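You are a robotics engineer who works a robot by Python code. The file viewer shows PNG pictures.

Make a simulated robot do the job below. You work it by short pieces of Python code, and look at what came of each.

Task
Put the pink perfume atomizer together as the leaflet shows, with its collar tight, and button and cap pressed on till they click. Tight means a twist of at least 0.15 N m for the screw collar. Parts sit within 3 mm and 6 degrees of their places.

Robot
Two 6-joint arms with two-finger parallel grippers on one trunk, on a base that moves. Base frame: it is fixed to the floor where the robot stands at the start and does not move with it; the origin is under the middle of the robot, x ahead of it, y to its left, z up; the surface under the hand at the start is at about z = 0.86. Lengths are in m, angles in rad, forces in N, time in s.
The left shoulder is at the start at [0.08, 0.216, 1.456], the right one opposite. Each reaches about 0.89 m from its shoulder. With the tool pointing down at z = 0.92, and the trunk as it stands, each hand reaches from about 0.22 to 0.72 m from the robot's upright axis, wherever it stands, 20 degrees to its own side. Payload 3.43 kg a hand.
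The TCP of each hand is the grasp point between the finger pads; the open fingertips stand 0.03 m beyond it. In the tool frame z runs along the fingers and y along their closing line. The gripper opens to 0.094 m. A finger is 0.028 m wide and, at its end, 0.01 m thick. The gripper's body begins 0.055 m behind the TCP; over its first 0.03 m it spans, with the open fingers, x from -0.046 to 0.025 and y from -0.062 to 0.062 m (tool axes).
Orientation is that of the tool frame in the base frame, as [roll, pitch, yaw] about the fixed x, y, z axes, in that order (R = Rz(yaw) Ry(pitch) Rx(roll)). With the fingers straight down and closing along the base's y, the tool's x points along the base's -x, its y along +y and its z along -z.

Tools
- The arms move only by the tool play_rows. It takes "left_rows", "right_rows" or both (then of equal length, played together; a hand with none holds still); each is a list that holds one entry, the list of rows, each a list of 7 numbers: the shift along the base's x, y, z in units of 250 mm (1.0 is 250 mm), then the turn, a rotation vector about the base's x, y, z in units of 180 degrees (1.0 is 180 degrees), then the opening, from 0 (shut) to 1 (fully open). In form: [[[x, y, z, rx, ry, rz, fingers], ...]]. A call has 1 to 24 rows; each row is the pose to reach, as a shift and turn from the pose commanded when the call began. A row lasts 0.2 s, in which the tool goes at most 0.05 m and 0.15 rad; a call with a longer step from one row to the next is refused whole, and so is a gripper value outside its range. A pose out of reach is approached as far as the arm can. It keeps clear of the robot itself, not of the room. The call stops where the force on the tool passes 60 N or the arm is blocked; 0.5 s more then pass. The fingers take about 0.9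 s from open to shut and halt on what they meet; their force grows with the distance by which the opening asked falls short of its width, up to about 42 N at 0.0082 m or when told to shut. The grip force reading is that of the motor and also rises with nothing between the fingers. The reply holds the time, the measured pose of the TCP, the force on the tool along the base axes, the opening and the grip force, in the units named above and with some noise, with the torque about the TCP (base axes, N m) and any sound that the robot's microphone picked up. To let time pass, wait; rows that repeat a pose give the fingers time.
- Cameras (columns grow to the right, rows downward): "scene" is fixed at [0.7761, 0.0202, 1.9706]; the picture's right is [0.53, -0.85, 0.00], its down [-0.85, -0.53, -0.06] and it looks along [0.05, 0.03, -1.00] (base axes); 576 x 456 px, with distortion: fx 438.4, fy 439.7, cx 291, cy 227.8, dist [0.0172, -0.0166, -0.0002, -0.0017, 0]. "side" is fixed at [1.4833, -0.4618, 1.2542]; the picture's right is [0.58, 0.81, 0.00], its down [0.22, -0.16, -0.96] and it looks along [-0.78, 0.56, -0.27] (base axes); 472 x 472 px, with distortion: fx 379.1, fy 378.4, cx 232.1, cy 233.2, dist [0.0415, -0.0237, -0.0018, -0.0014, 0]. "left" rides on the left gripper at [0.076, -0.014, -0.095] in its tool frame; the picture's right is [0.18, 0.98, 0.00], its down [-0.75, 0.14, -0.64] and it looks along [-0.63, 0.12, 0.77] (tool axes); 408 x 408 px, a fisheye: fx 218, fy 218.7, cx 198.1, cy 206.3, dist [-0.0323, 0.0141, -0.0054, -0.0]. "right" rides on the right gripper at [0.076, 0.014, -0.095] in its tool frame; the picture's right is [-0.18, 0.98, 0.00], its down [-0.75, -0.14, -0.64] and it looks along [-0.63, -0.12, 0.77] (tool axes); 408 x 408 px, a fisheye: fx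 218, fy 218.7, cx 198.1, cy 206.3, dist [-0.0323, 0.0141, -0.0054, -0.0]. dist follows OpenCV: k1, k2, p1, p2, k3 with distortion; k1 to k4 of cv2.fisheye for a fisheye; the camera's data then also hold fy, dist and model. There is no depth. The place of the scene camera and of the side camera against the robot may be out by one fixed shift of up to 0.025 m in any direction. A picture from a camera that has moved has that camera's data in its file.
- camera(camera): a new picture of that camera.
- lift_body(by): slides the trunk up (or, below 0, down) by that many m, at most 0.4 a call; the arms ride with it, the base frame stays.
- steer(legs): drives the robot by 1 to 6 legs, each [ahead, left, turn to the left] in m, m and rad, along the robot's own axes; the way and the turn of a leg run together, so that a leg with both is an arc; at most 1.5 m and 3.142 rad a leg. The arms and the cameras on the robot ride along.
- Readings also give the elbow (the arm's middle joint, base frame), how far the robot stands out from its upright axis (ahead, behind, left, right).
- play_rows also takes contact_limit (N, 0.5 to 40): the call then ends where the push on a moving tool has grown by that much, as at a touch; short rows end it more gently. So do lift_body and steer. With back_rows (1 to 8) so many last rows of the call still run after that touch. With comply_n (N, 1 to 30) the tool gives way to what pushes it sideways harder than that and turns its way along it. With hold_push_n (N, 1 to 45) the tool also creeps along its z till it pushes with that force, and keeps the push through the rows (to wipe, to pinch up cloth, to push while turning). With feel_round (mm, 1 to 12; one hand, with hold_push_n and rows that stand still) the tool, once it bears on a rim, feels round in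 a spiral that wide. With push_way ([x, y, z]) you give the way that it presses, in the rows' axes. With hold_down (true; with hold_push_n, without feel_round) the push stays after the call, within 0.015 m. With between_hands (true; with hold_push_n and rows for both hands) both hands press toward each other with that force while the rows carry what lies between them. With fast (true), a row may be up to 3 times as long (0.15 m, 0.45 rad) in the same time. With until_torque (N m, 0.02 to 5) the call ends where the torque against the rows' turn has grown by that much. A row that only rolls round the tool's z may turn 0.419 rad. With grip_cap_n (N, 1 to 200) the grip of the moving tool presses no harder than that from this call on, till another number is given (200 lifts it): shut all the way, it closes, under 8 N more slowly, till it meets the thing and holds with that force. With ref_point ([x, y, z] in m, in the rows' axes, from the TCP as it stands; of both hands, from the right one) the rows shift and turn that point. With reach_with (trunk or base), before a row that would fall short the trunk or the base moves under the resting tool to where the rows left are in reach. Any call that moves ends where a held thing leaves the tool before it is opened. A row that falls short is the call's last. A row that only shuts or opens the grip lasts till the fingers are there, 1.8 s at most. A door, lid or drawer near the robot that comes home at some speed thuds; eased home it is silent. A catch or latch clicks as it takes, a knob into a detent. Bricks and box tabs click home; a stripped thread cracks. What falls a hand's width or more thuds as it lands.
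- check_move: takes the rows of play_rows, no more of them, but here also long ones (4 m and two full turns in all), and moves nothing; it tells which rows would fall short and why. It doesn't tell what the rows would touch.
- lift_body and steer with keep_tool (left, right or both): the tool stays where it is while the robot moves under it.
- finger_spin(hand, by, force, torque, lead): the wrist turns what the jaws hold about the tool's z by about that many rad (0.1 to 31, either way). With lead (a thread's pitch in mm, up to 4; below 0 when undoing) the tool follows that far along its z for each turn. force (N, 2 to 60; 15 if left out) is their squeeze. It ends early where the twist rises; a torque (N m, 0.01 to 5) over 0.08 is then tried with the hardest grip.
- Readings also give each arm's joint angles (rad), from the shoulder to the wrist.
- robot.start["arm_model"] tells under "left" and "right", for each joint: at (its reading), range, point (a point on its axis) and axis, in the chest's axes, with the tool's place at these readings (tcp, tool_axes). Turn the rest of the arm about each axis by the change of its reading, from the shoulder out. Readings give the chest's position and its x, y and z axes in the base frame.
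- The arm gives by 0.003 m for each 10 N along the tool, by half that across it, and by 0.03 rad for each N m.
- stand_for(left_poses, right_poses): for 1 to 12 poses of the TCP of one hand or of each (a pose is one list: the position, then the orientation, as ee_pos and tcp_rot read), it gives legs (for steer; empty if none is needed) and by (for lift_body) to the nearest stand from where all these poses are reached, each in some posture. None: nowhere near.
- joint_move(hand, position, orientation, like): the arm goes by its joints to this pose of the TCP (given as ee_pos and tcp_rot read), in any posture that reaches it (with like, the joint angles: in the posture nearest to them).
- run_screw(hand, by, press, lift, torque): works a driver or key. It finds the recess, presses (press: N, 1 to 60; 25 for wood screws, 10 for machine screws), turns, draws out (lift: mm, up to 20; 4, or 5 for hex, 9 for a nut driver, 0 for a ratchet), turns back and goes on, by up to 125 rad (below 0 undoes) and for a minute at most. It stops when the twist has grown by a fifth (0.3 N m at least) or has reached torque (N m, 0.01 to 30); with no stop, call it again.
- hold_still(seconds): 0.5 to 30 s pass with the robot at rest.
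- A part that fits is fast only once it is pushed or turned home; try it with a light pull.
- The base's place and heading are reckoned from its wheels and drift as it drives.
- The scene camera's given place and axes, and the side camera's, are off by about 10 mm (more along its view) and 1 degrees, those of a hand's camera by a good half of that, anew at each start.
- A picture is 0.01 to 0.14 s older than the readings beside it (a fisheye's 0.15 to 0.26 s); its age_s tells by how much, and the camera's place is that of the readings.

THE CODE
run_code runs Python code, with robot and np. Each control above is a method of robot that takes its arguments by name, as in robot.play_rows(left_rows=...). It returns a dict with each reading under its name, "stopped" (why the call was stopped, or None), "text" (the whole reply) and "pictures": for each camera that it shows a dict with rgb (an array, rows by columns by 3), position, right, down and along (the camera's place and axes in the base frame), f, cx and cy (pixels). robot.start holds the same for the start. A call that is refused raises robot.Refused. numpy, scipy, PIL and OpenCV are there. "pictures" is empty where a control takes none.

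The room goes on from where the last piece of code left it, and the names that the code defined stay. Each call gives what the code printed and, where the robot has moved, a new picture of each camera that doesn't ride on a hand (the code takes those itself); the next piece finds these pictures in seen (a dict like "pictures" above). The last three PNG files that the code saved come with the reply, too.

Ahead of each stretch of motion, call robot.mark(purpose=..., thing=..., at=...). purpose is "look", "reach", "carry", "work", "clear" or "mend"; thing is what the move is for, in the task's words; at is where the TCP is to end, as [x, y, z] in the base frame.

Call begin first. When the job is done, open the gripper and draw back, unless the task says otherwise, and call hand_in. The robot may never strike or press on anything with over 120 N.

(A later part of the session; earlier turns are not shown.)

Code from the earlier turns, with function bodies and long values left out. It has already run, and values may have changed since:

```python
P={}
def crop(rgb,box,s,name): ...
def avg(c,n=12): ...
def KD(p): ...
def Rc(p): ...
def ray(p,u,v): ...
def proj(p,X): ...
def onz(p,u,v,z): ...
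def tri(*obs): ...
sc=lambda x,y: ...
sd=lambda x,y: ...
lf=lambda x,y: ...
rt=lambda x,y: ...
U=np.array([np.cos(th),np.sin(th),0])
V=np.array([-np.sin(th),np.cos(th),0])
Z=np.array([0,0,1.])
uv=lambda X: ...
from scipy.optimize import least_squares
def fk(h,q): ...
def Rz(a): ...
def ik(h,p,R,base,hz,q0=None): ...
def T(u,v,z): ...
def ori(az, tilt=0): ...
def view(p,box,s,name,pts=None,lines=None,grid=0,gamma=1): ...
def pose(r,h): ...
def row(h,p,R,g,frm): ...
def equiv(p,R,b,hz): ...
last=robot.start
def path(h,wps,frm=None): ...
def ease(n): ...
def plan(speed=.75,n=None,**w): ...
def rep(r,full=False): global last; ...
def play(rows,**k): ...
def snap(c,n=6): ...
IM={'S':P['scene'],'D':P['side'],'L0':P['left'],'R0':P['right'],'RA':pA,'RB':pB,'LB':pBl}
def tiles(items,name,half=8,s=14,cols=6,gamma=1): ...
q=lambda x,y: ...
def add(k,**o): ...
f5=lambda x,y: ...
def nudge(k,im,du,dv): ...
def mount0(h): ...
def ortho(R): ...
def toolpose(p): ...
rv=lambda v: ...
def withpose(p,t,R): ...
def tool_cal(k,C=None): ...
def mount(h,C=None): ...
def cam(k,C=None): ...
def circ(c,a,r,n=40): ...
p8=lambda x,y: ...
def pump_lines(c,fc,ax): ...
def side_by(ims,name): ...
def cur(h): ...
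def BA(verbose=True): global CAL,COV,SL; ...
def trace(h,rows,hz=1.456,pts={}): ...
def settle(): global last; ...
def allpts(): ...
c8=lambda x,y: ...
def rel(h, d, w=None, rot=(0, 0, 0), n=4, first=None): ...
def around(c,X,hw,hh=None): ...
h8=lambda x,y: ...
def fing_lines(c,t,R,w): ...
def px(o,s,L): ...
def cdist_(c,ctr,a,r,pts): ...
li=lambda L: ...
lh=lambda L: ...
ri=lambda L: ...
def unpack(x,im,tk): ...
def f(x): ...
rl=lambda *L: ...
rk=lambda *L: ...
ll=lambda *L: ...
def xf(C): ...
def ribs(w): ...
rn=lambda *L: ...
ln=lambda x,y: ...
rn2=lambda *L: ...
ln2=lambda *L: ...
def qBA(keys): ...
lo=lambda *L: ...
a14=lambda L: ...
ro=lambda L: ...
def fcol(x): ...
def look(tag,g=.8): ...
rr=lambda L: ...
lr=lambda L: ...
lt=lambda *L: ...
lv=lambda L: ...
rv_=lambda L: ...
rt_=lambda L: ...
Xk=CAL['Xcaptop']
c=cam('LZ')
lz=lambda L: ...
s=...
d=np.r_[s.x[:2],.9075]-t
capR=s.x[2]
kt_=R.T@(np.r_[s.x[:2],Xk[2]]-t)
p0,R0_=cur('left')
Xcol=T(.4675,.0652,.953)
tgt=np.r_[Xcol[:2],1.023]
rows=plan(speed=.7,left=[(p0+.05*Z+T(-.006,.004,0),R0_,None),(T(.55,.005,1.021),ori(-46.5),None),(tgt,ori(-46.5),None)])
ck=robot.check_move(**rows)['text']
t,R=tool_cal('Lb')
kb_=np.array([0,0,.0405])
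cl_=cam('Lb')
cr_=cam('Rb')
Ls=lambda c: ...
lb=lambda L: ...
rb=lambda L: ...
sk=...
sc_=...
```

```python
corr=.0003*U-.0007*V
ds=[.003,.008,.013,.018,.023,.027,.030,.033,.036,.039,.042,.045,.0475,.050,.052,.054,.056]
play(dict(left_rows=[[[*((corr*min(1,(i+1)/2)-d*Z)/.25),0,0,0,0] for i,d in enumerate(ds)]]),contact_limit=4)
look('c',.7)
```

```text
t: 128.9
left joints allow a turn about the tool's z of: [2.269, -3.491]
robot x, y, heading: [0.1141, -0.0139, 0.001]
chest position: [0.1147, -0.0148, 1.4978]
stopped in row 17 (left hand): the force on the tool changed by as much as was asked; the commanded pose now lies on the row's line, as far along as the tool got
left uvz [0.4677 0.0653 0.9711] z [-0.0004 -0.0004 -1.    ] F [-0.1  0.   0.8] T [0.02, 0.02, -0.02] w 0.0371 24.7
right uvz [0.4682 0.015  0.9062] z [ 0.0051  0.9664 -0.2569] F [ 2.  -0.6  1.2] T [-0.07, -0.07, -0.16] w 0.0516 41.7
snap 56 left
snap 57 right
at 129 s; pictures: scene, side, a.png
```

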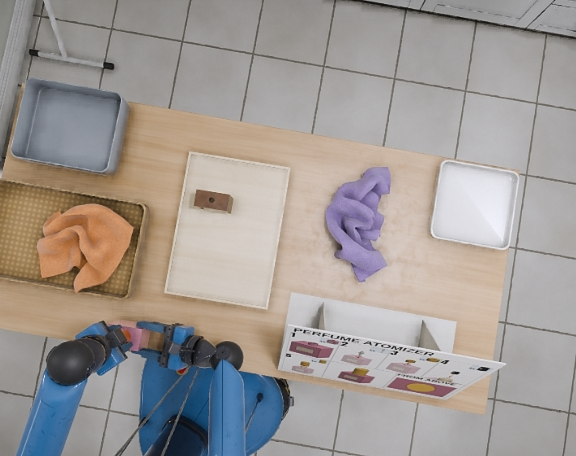

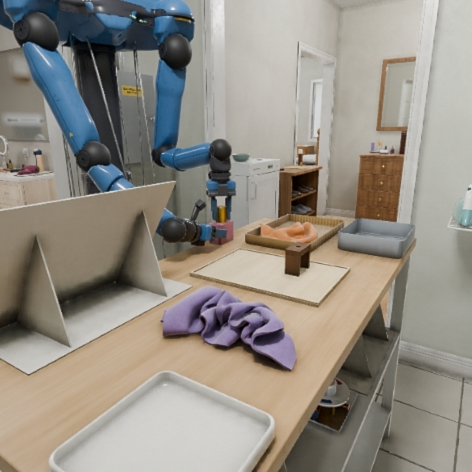

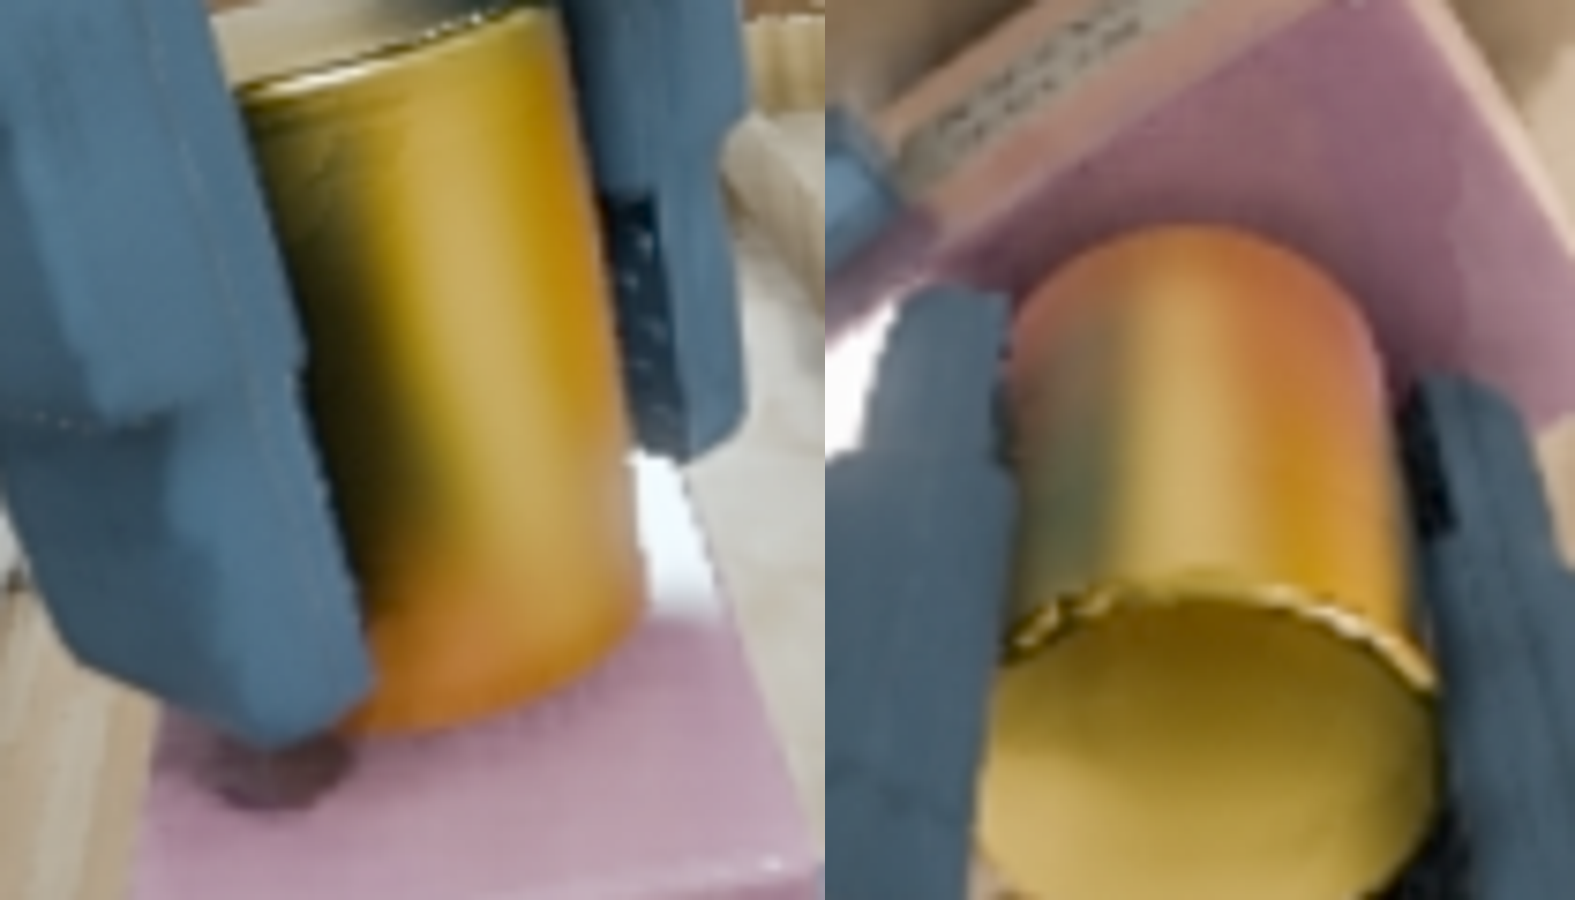

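```python
p0=pose(last,'left')[0]
robot.mark(purpose='work',thing='cap',at=(p0-.002*Z).tolist())
r=play(dict(left_rows=[[[0,0,-d/.25,0,0,0,0] for d in(.0015,.003,.0045,.006,.0075,.009,.009)]]),contact_limit=30)
look('d',.7)
```

```text
t: 130.4
left joints allow a turn about the tool's z of: [2.269, -3.491]
robot x, y, heading: [0.1141, -0.0139, 0.001]
chest position: [0.1118, -0.0157, 1.4986]
heard: snap
left uvz [0.4681 0.0628 0.9698] z [-0.0004 -0.0004 -1.    ] F [-0.7 -0.8 18.7] T [-0.01, 0.2, -0.05] w 0.0371 24.9
right uvz [0.468  0.0151 0.9061] z [ 0.0051  0.9664 -0.2569] F [2.3 2.2 0.7] T [0.04, -0.17, -0.51] w 0.0516 42.0
snap 58 left
snap 59 right
at 130 s; pictures: scene, side, a.png
```

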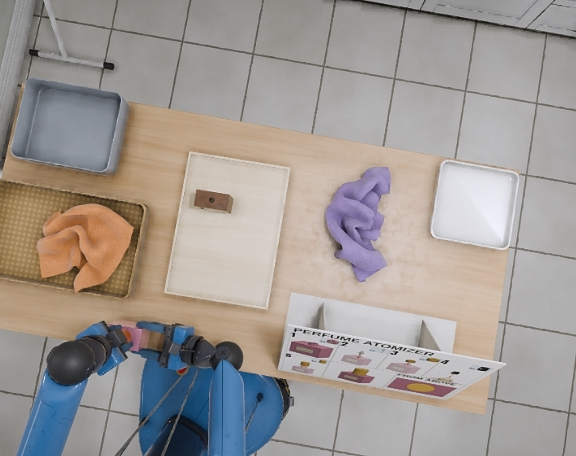

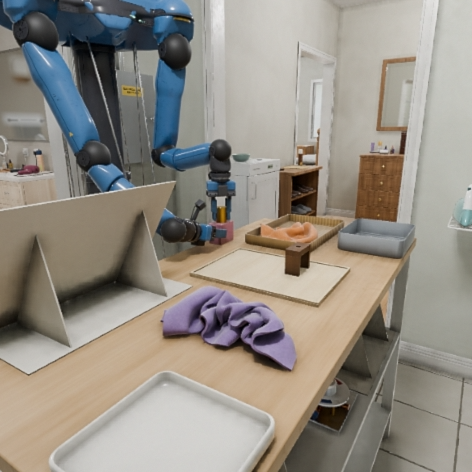

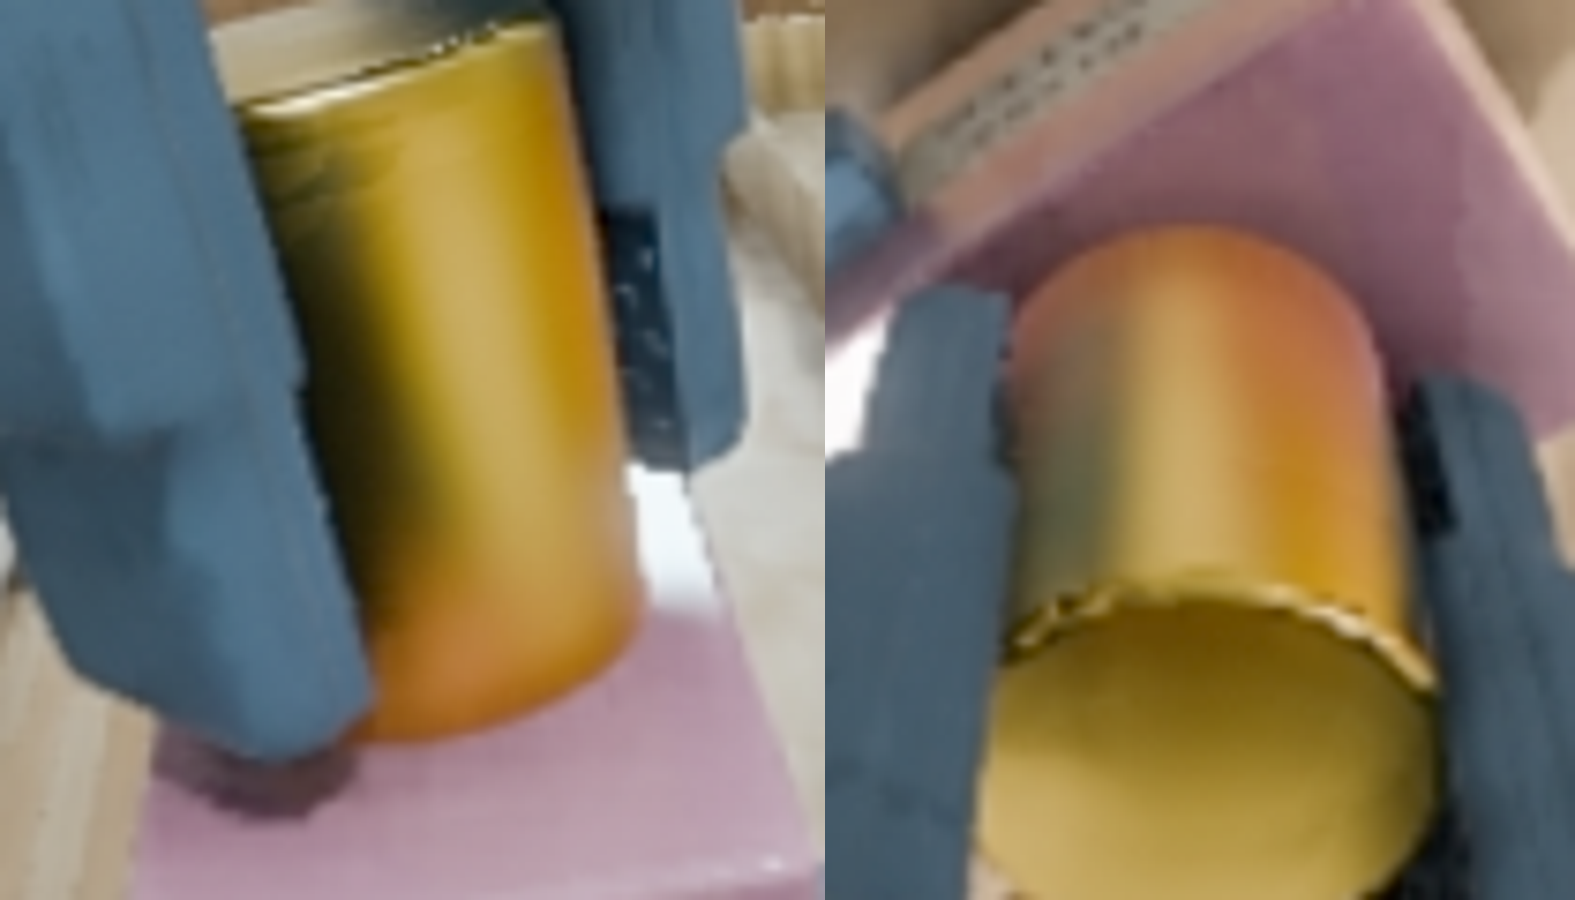

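```python
r=play(dict(left_rows=[[[0,0,d/.25,0,0,0,0] for d in(.004,.0075,.009,.009,.009)]]))
print(r.get('left_mean force'),r.get('right_mean force'))
look('e',.7)
```

```text
t: 131.5
left joints allow a turn about the tool's z of: [2.269, -3.491]
robot x, y, heading: [0.1141, -0.0139, 0.001]
chest position: [0.1145, -0.0157, 1.4978]
left uvz [0.4681 0.0628 0.9698] z [-0.0004 -0.0004 -1.    ] F [-0.6 -0.2 -2.7] T [0.03, -0.03, 0.02] w 0.0371 25.0
right uvz [0.4681 0.0151 0.9062] z [ 0.0041  0.9669 -0.2549] F [ 0.2 -0.5  2.5] T [-0.05, -0.07, 0.03] w 0.0516 41.4
[0.88, -0.29, -2.51] [-0.49, -0.12, 2.44]
snap 60 left
snap 61 right
at 132 s; pictures: scene, side, a.png
```

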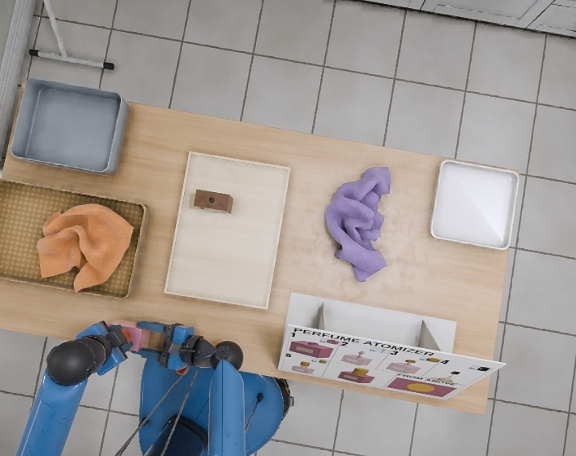

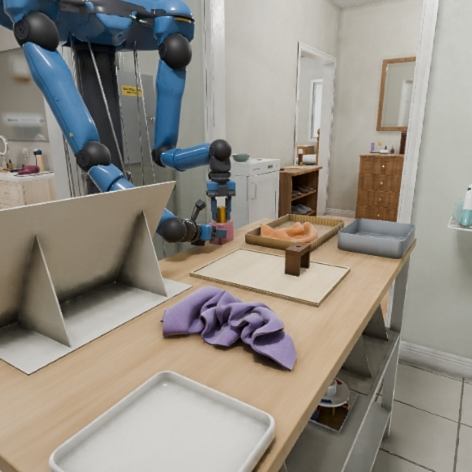

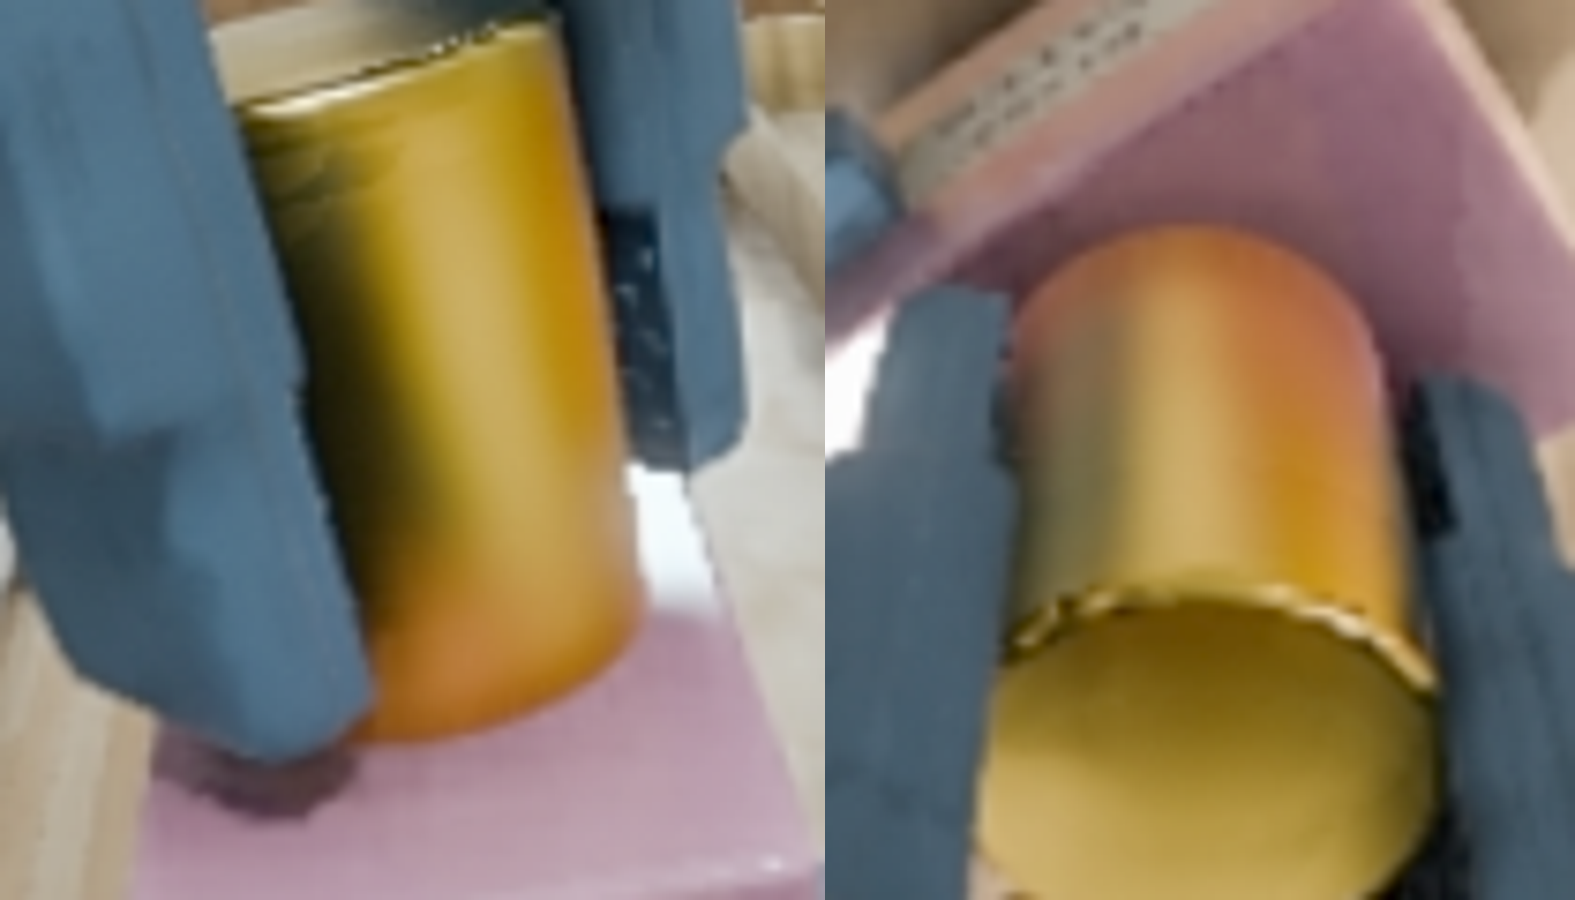

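```python
endL=T(.59,.13,1.022)
robot.mark(purpose='clear',thing='atomizer',at=endL.tolist())
play(dict(left_rows=[[[0,0,0,0,0,0,.062/.094]]],right_rows=[[[0,0,0,0,0,0,.076/.094]]]))
assert last['left_grip_width']>.055 and last['right_grip_width']>.07
pl,Rl=cur('left'); pr_,Rr=cur('right')
rows=plan(speed=.55,left=[(np.r_[pl[:2],1.026],Rl,.075),(endL,Rl,.094)],right=[(pr_+T(0,-.033,.012),Rr,.085),(pr_+T(-.008,-.048,.05),Rr,.094)])
ck=robot.check_move(**rows)['text']; print(ck); assert 'every row' in ck
print(np.array([uv(pl+.25*np.array(r[:3])) for r in rows['left_rows'][0]]))
play(rows); settle()
IM['Lf']=snap('left'); IM['Rf']=snap('right'); IM['Df']=snap('side'); IM['Sf']=snap('scene')
Xt=T(.4675,.065,.986); Ls=lambda c:[proj(c,circ(Xt-d*Z,Z,.019)) for d in(0,.053)]
side_by([view(cam('Rf'),(120,20,280,260),4,None,lines=Ls(cam('Rf'))),view(cam('Df'),(195,190,250,250),16,None)],'a.png')
view(cam('Lf'),(0,0,408,408),2.5,'b.png',lines=Ls(cam('Lf')))
side_by([view(P['scene'],(0,70,530,420),1.5,None),view(IM['Sf'],(0,70,530,420),1.5,None)],'c.png')
```

```text
t: 132.5
left joints allow a turn about the tool's z of: [2.269, -3.491]
right joints allow a turn about the tool's z of: [1.92, -4.014]
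robot x, y, heading: [0.1141, -0.0139, 0.001]
chest position: [0.1146, -0.0158, 1.4979]
left uvz [0.4686 0.0634 0.9714] z [-0.0004 -0.0004 -1.    ] F [0.8 0.9 0.9] T [0.01, 0.01, 0.0] w 0.0618 0.1
right uvz [0.4682 0.0149 0.9058] z [ 0.0051  0.9664 -0.2569] F [ 0.7 -0.2  0.3] T [-0.01, 0.02, -0.01] w 0.0755 0.0
every row is in reach
[[0.4685 0.064  0.9811]
 [0.4685 0.064  1.0021]
 [0.4704 0.0651 1.026 ]
 [0.4934 0.0776 1.0257]
 [0.5164 0.0901 1.0252]
 [0.5394 0.1026 1.0244]
 [0.5624 0.115  1.0234]
 [0.5808 0.125  1.0225]
 [0.59   0.13   1.022 ]]
t: 134.9
left joints allow a turn about the tool's z of: [2.094, -3.84]
right joints allow a turn about the tool's z of: [1.571, -4.189]
robot x, y, heading: [0.1141, -0.0139, 0.001]
chest position: [0.1141, -0.016, 1.4979]
left uvz [0.5909 0.1304 1.0216] z [-0.0039  0.0018 -1.    ] F [0.2 0.7 0.1] T [0.0, 0.0, 0.0] w 0.0922 0.0
right uvz [ 0.4583 -0.0349  0.9568] z [ 0.0062  0.9656 -0.2598] F [ 0.2  1.  -0.7] T [-0.01, 0.0, -0.02] w 0.0915 0.1
snap 62 left
snap 63 right
snap 64 side
snap 65 scene
at 135 s; pictures: scene, side, a.png, b.png, c.png
```

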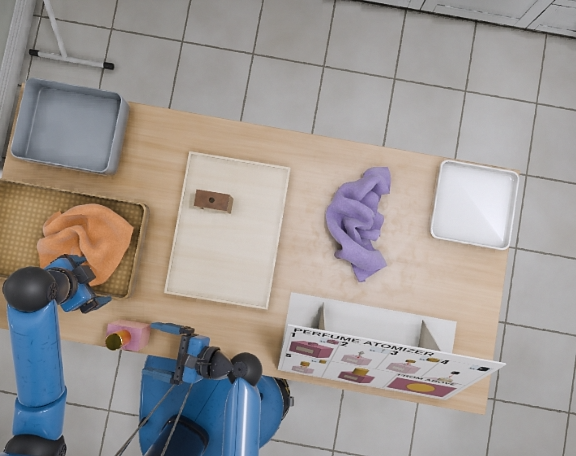

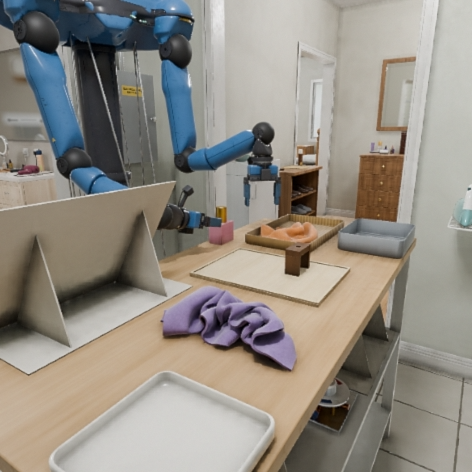

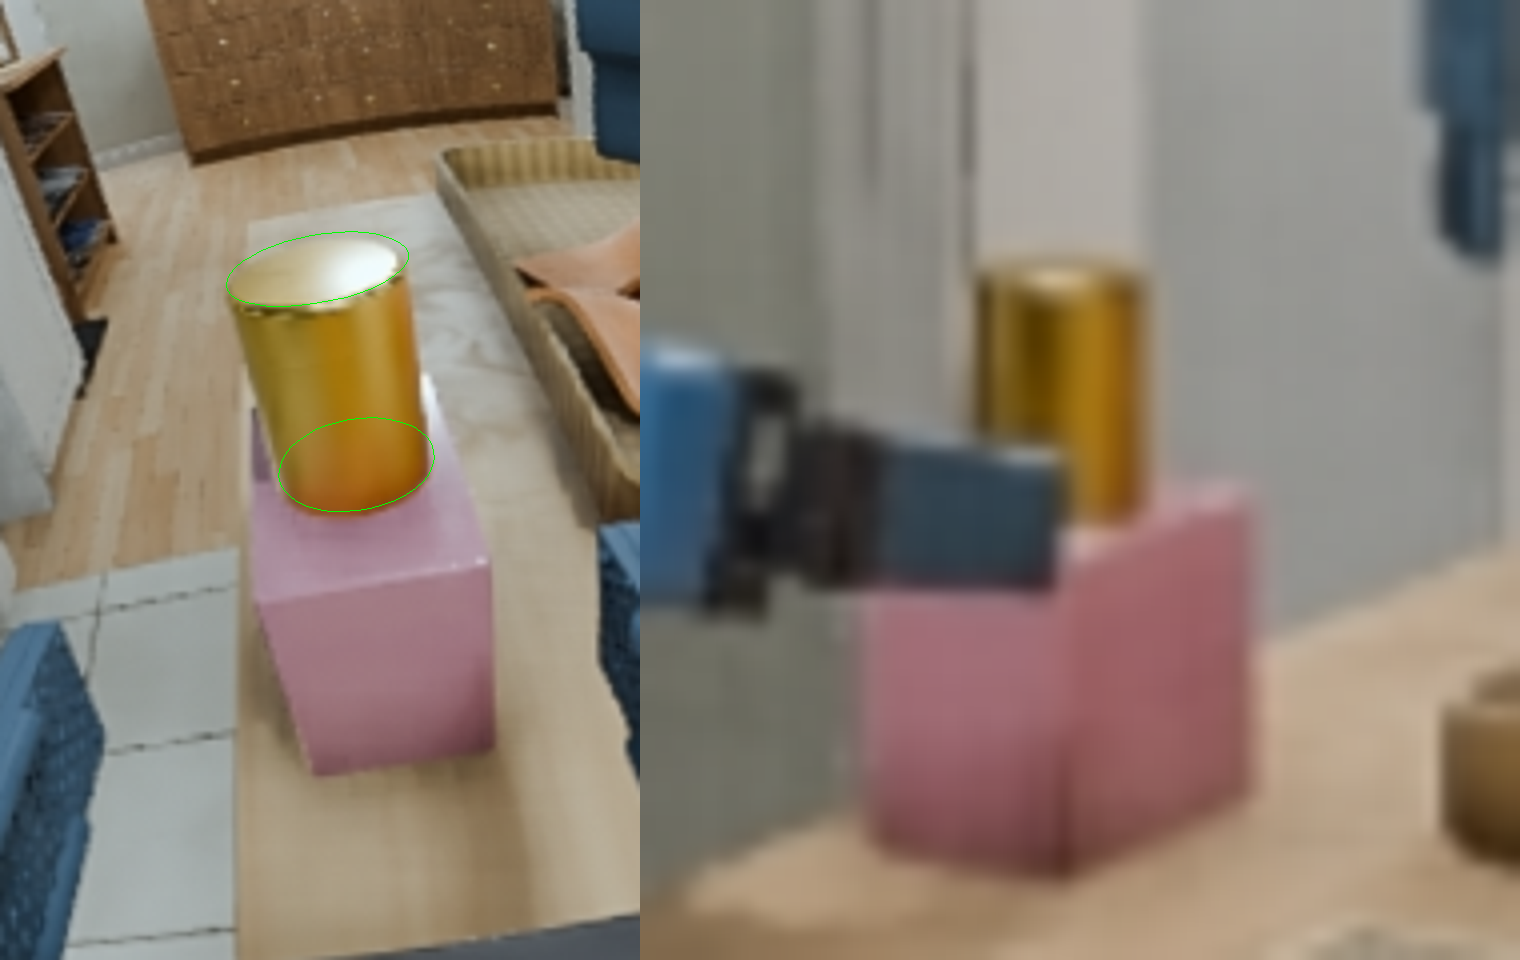

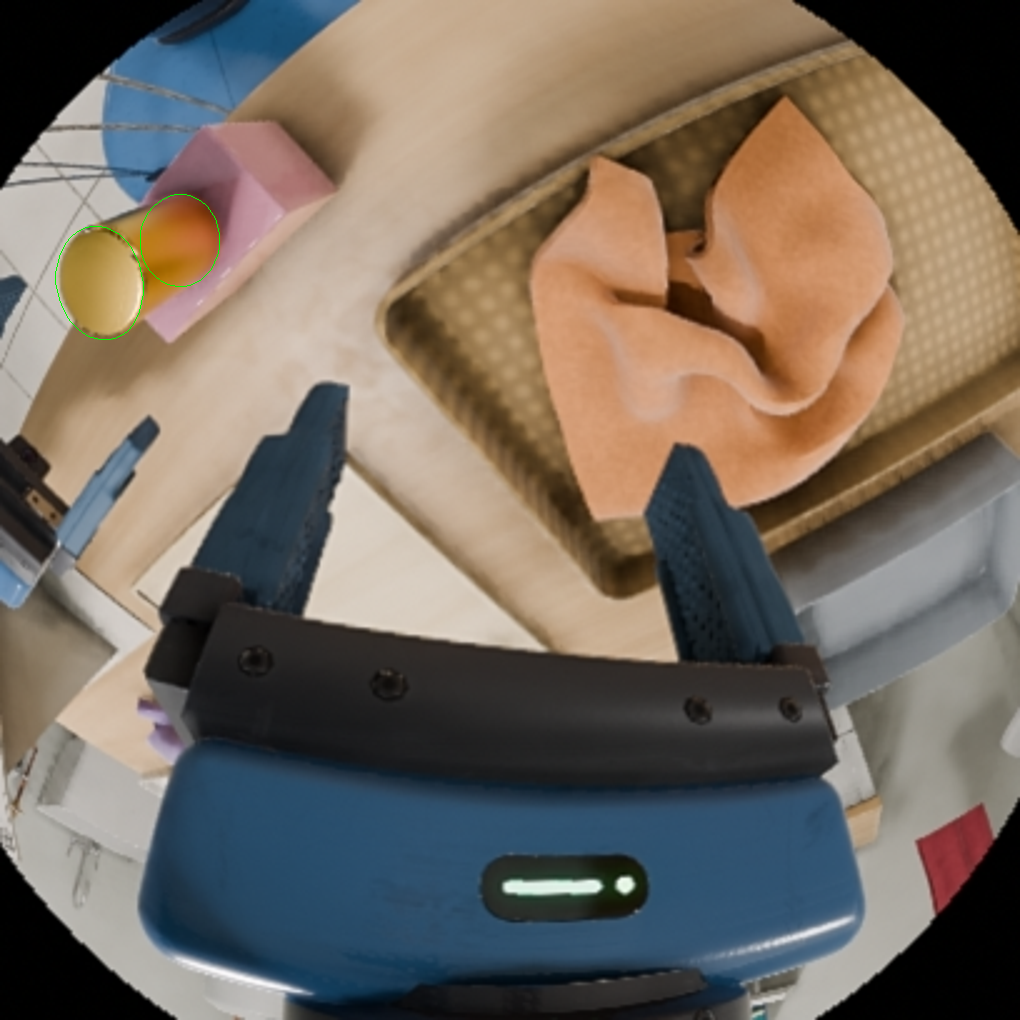

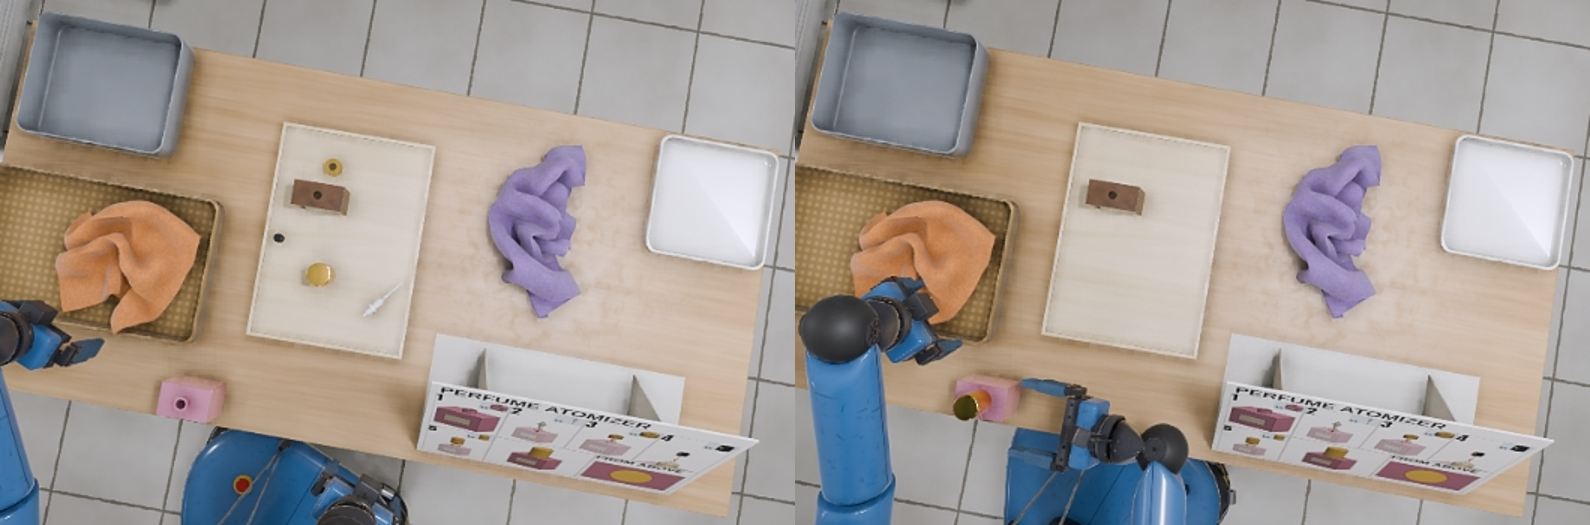

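```python
d=T(-.03,-.018,.055); rows=rel('right',d,n=5)
ck=robot.check_move(**rows)['text']; print(ck); assert 'every row' in ck
robot.mark(purpose='clear',thing='atomizer',at=(pose(last,'right')[0]+d).tolist())
play(rows)
view(snap('side'),(170,170,270,260),10,'a.png')
```

```text
every row is in reach
t: 137.3
right joints allow a turn about the tool's z of: [1.396, -4.363]
robot x, y, heading: [0.1141, -0.0139, 0.001]
chest position: [0.1144, -0.0158, 1.4979]
left uvz [0.5911 0.1303 1.0214] z [-0.0039  0.0018 -1.    ] F [ 0.4 -0.8 -0.3] T [0.05, -0.03, 0.02] w 0.0922 0.0
right uvz [ 0.4307 -0.0522  1.0111] z [ 0.0081  0.9659 -0.2588] F [-0.8  0.1  0.2] T [-0.03, 0.01, -0.03] w 0.0915 0.0
snap 66 side
at 137 s; pictures: scene, side, a.png
```

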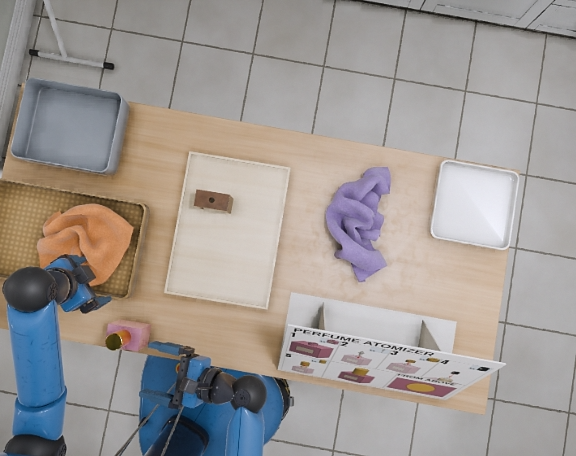

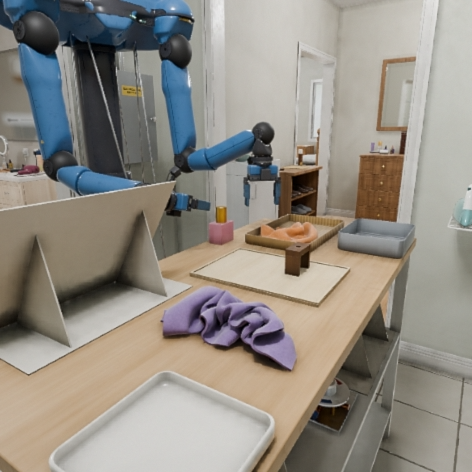

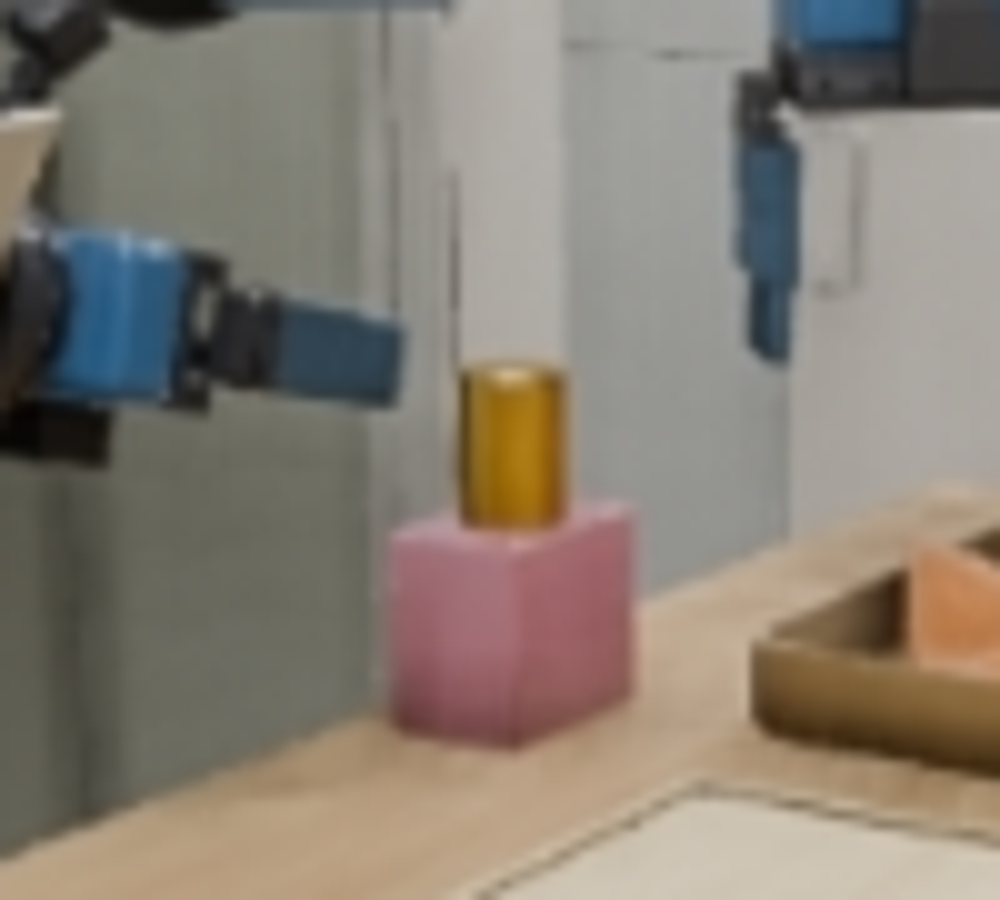

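Request:
hand_in()

```text
Handed in.
```

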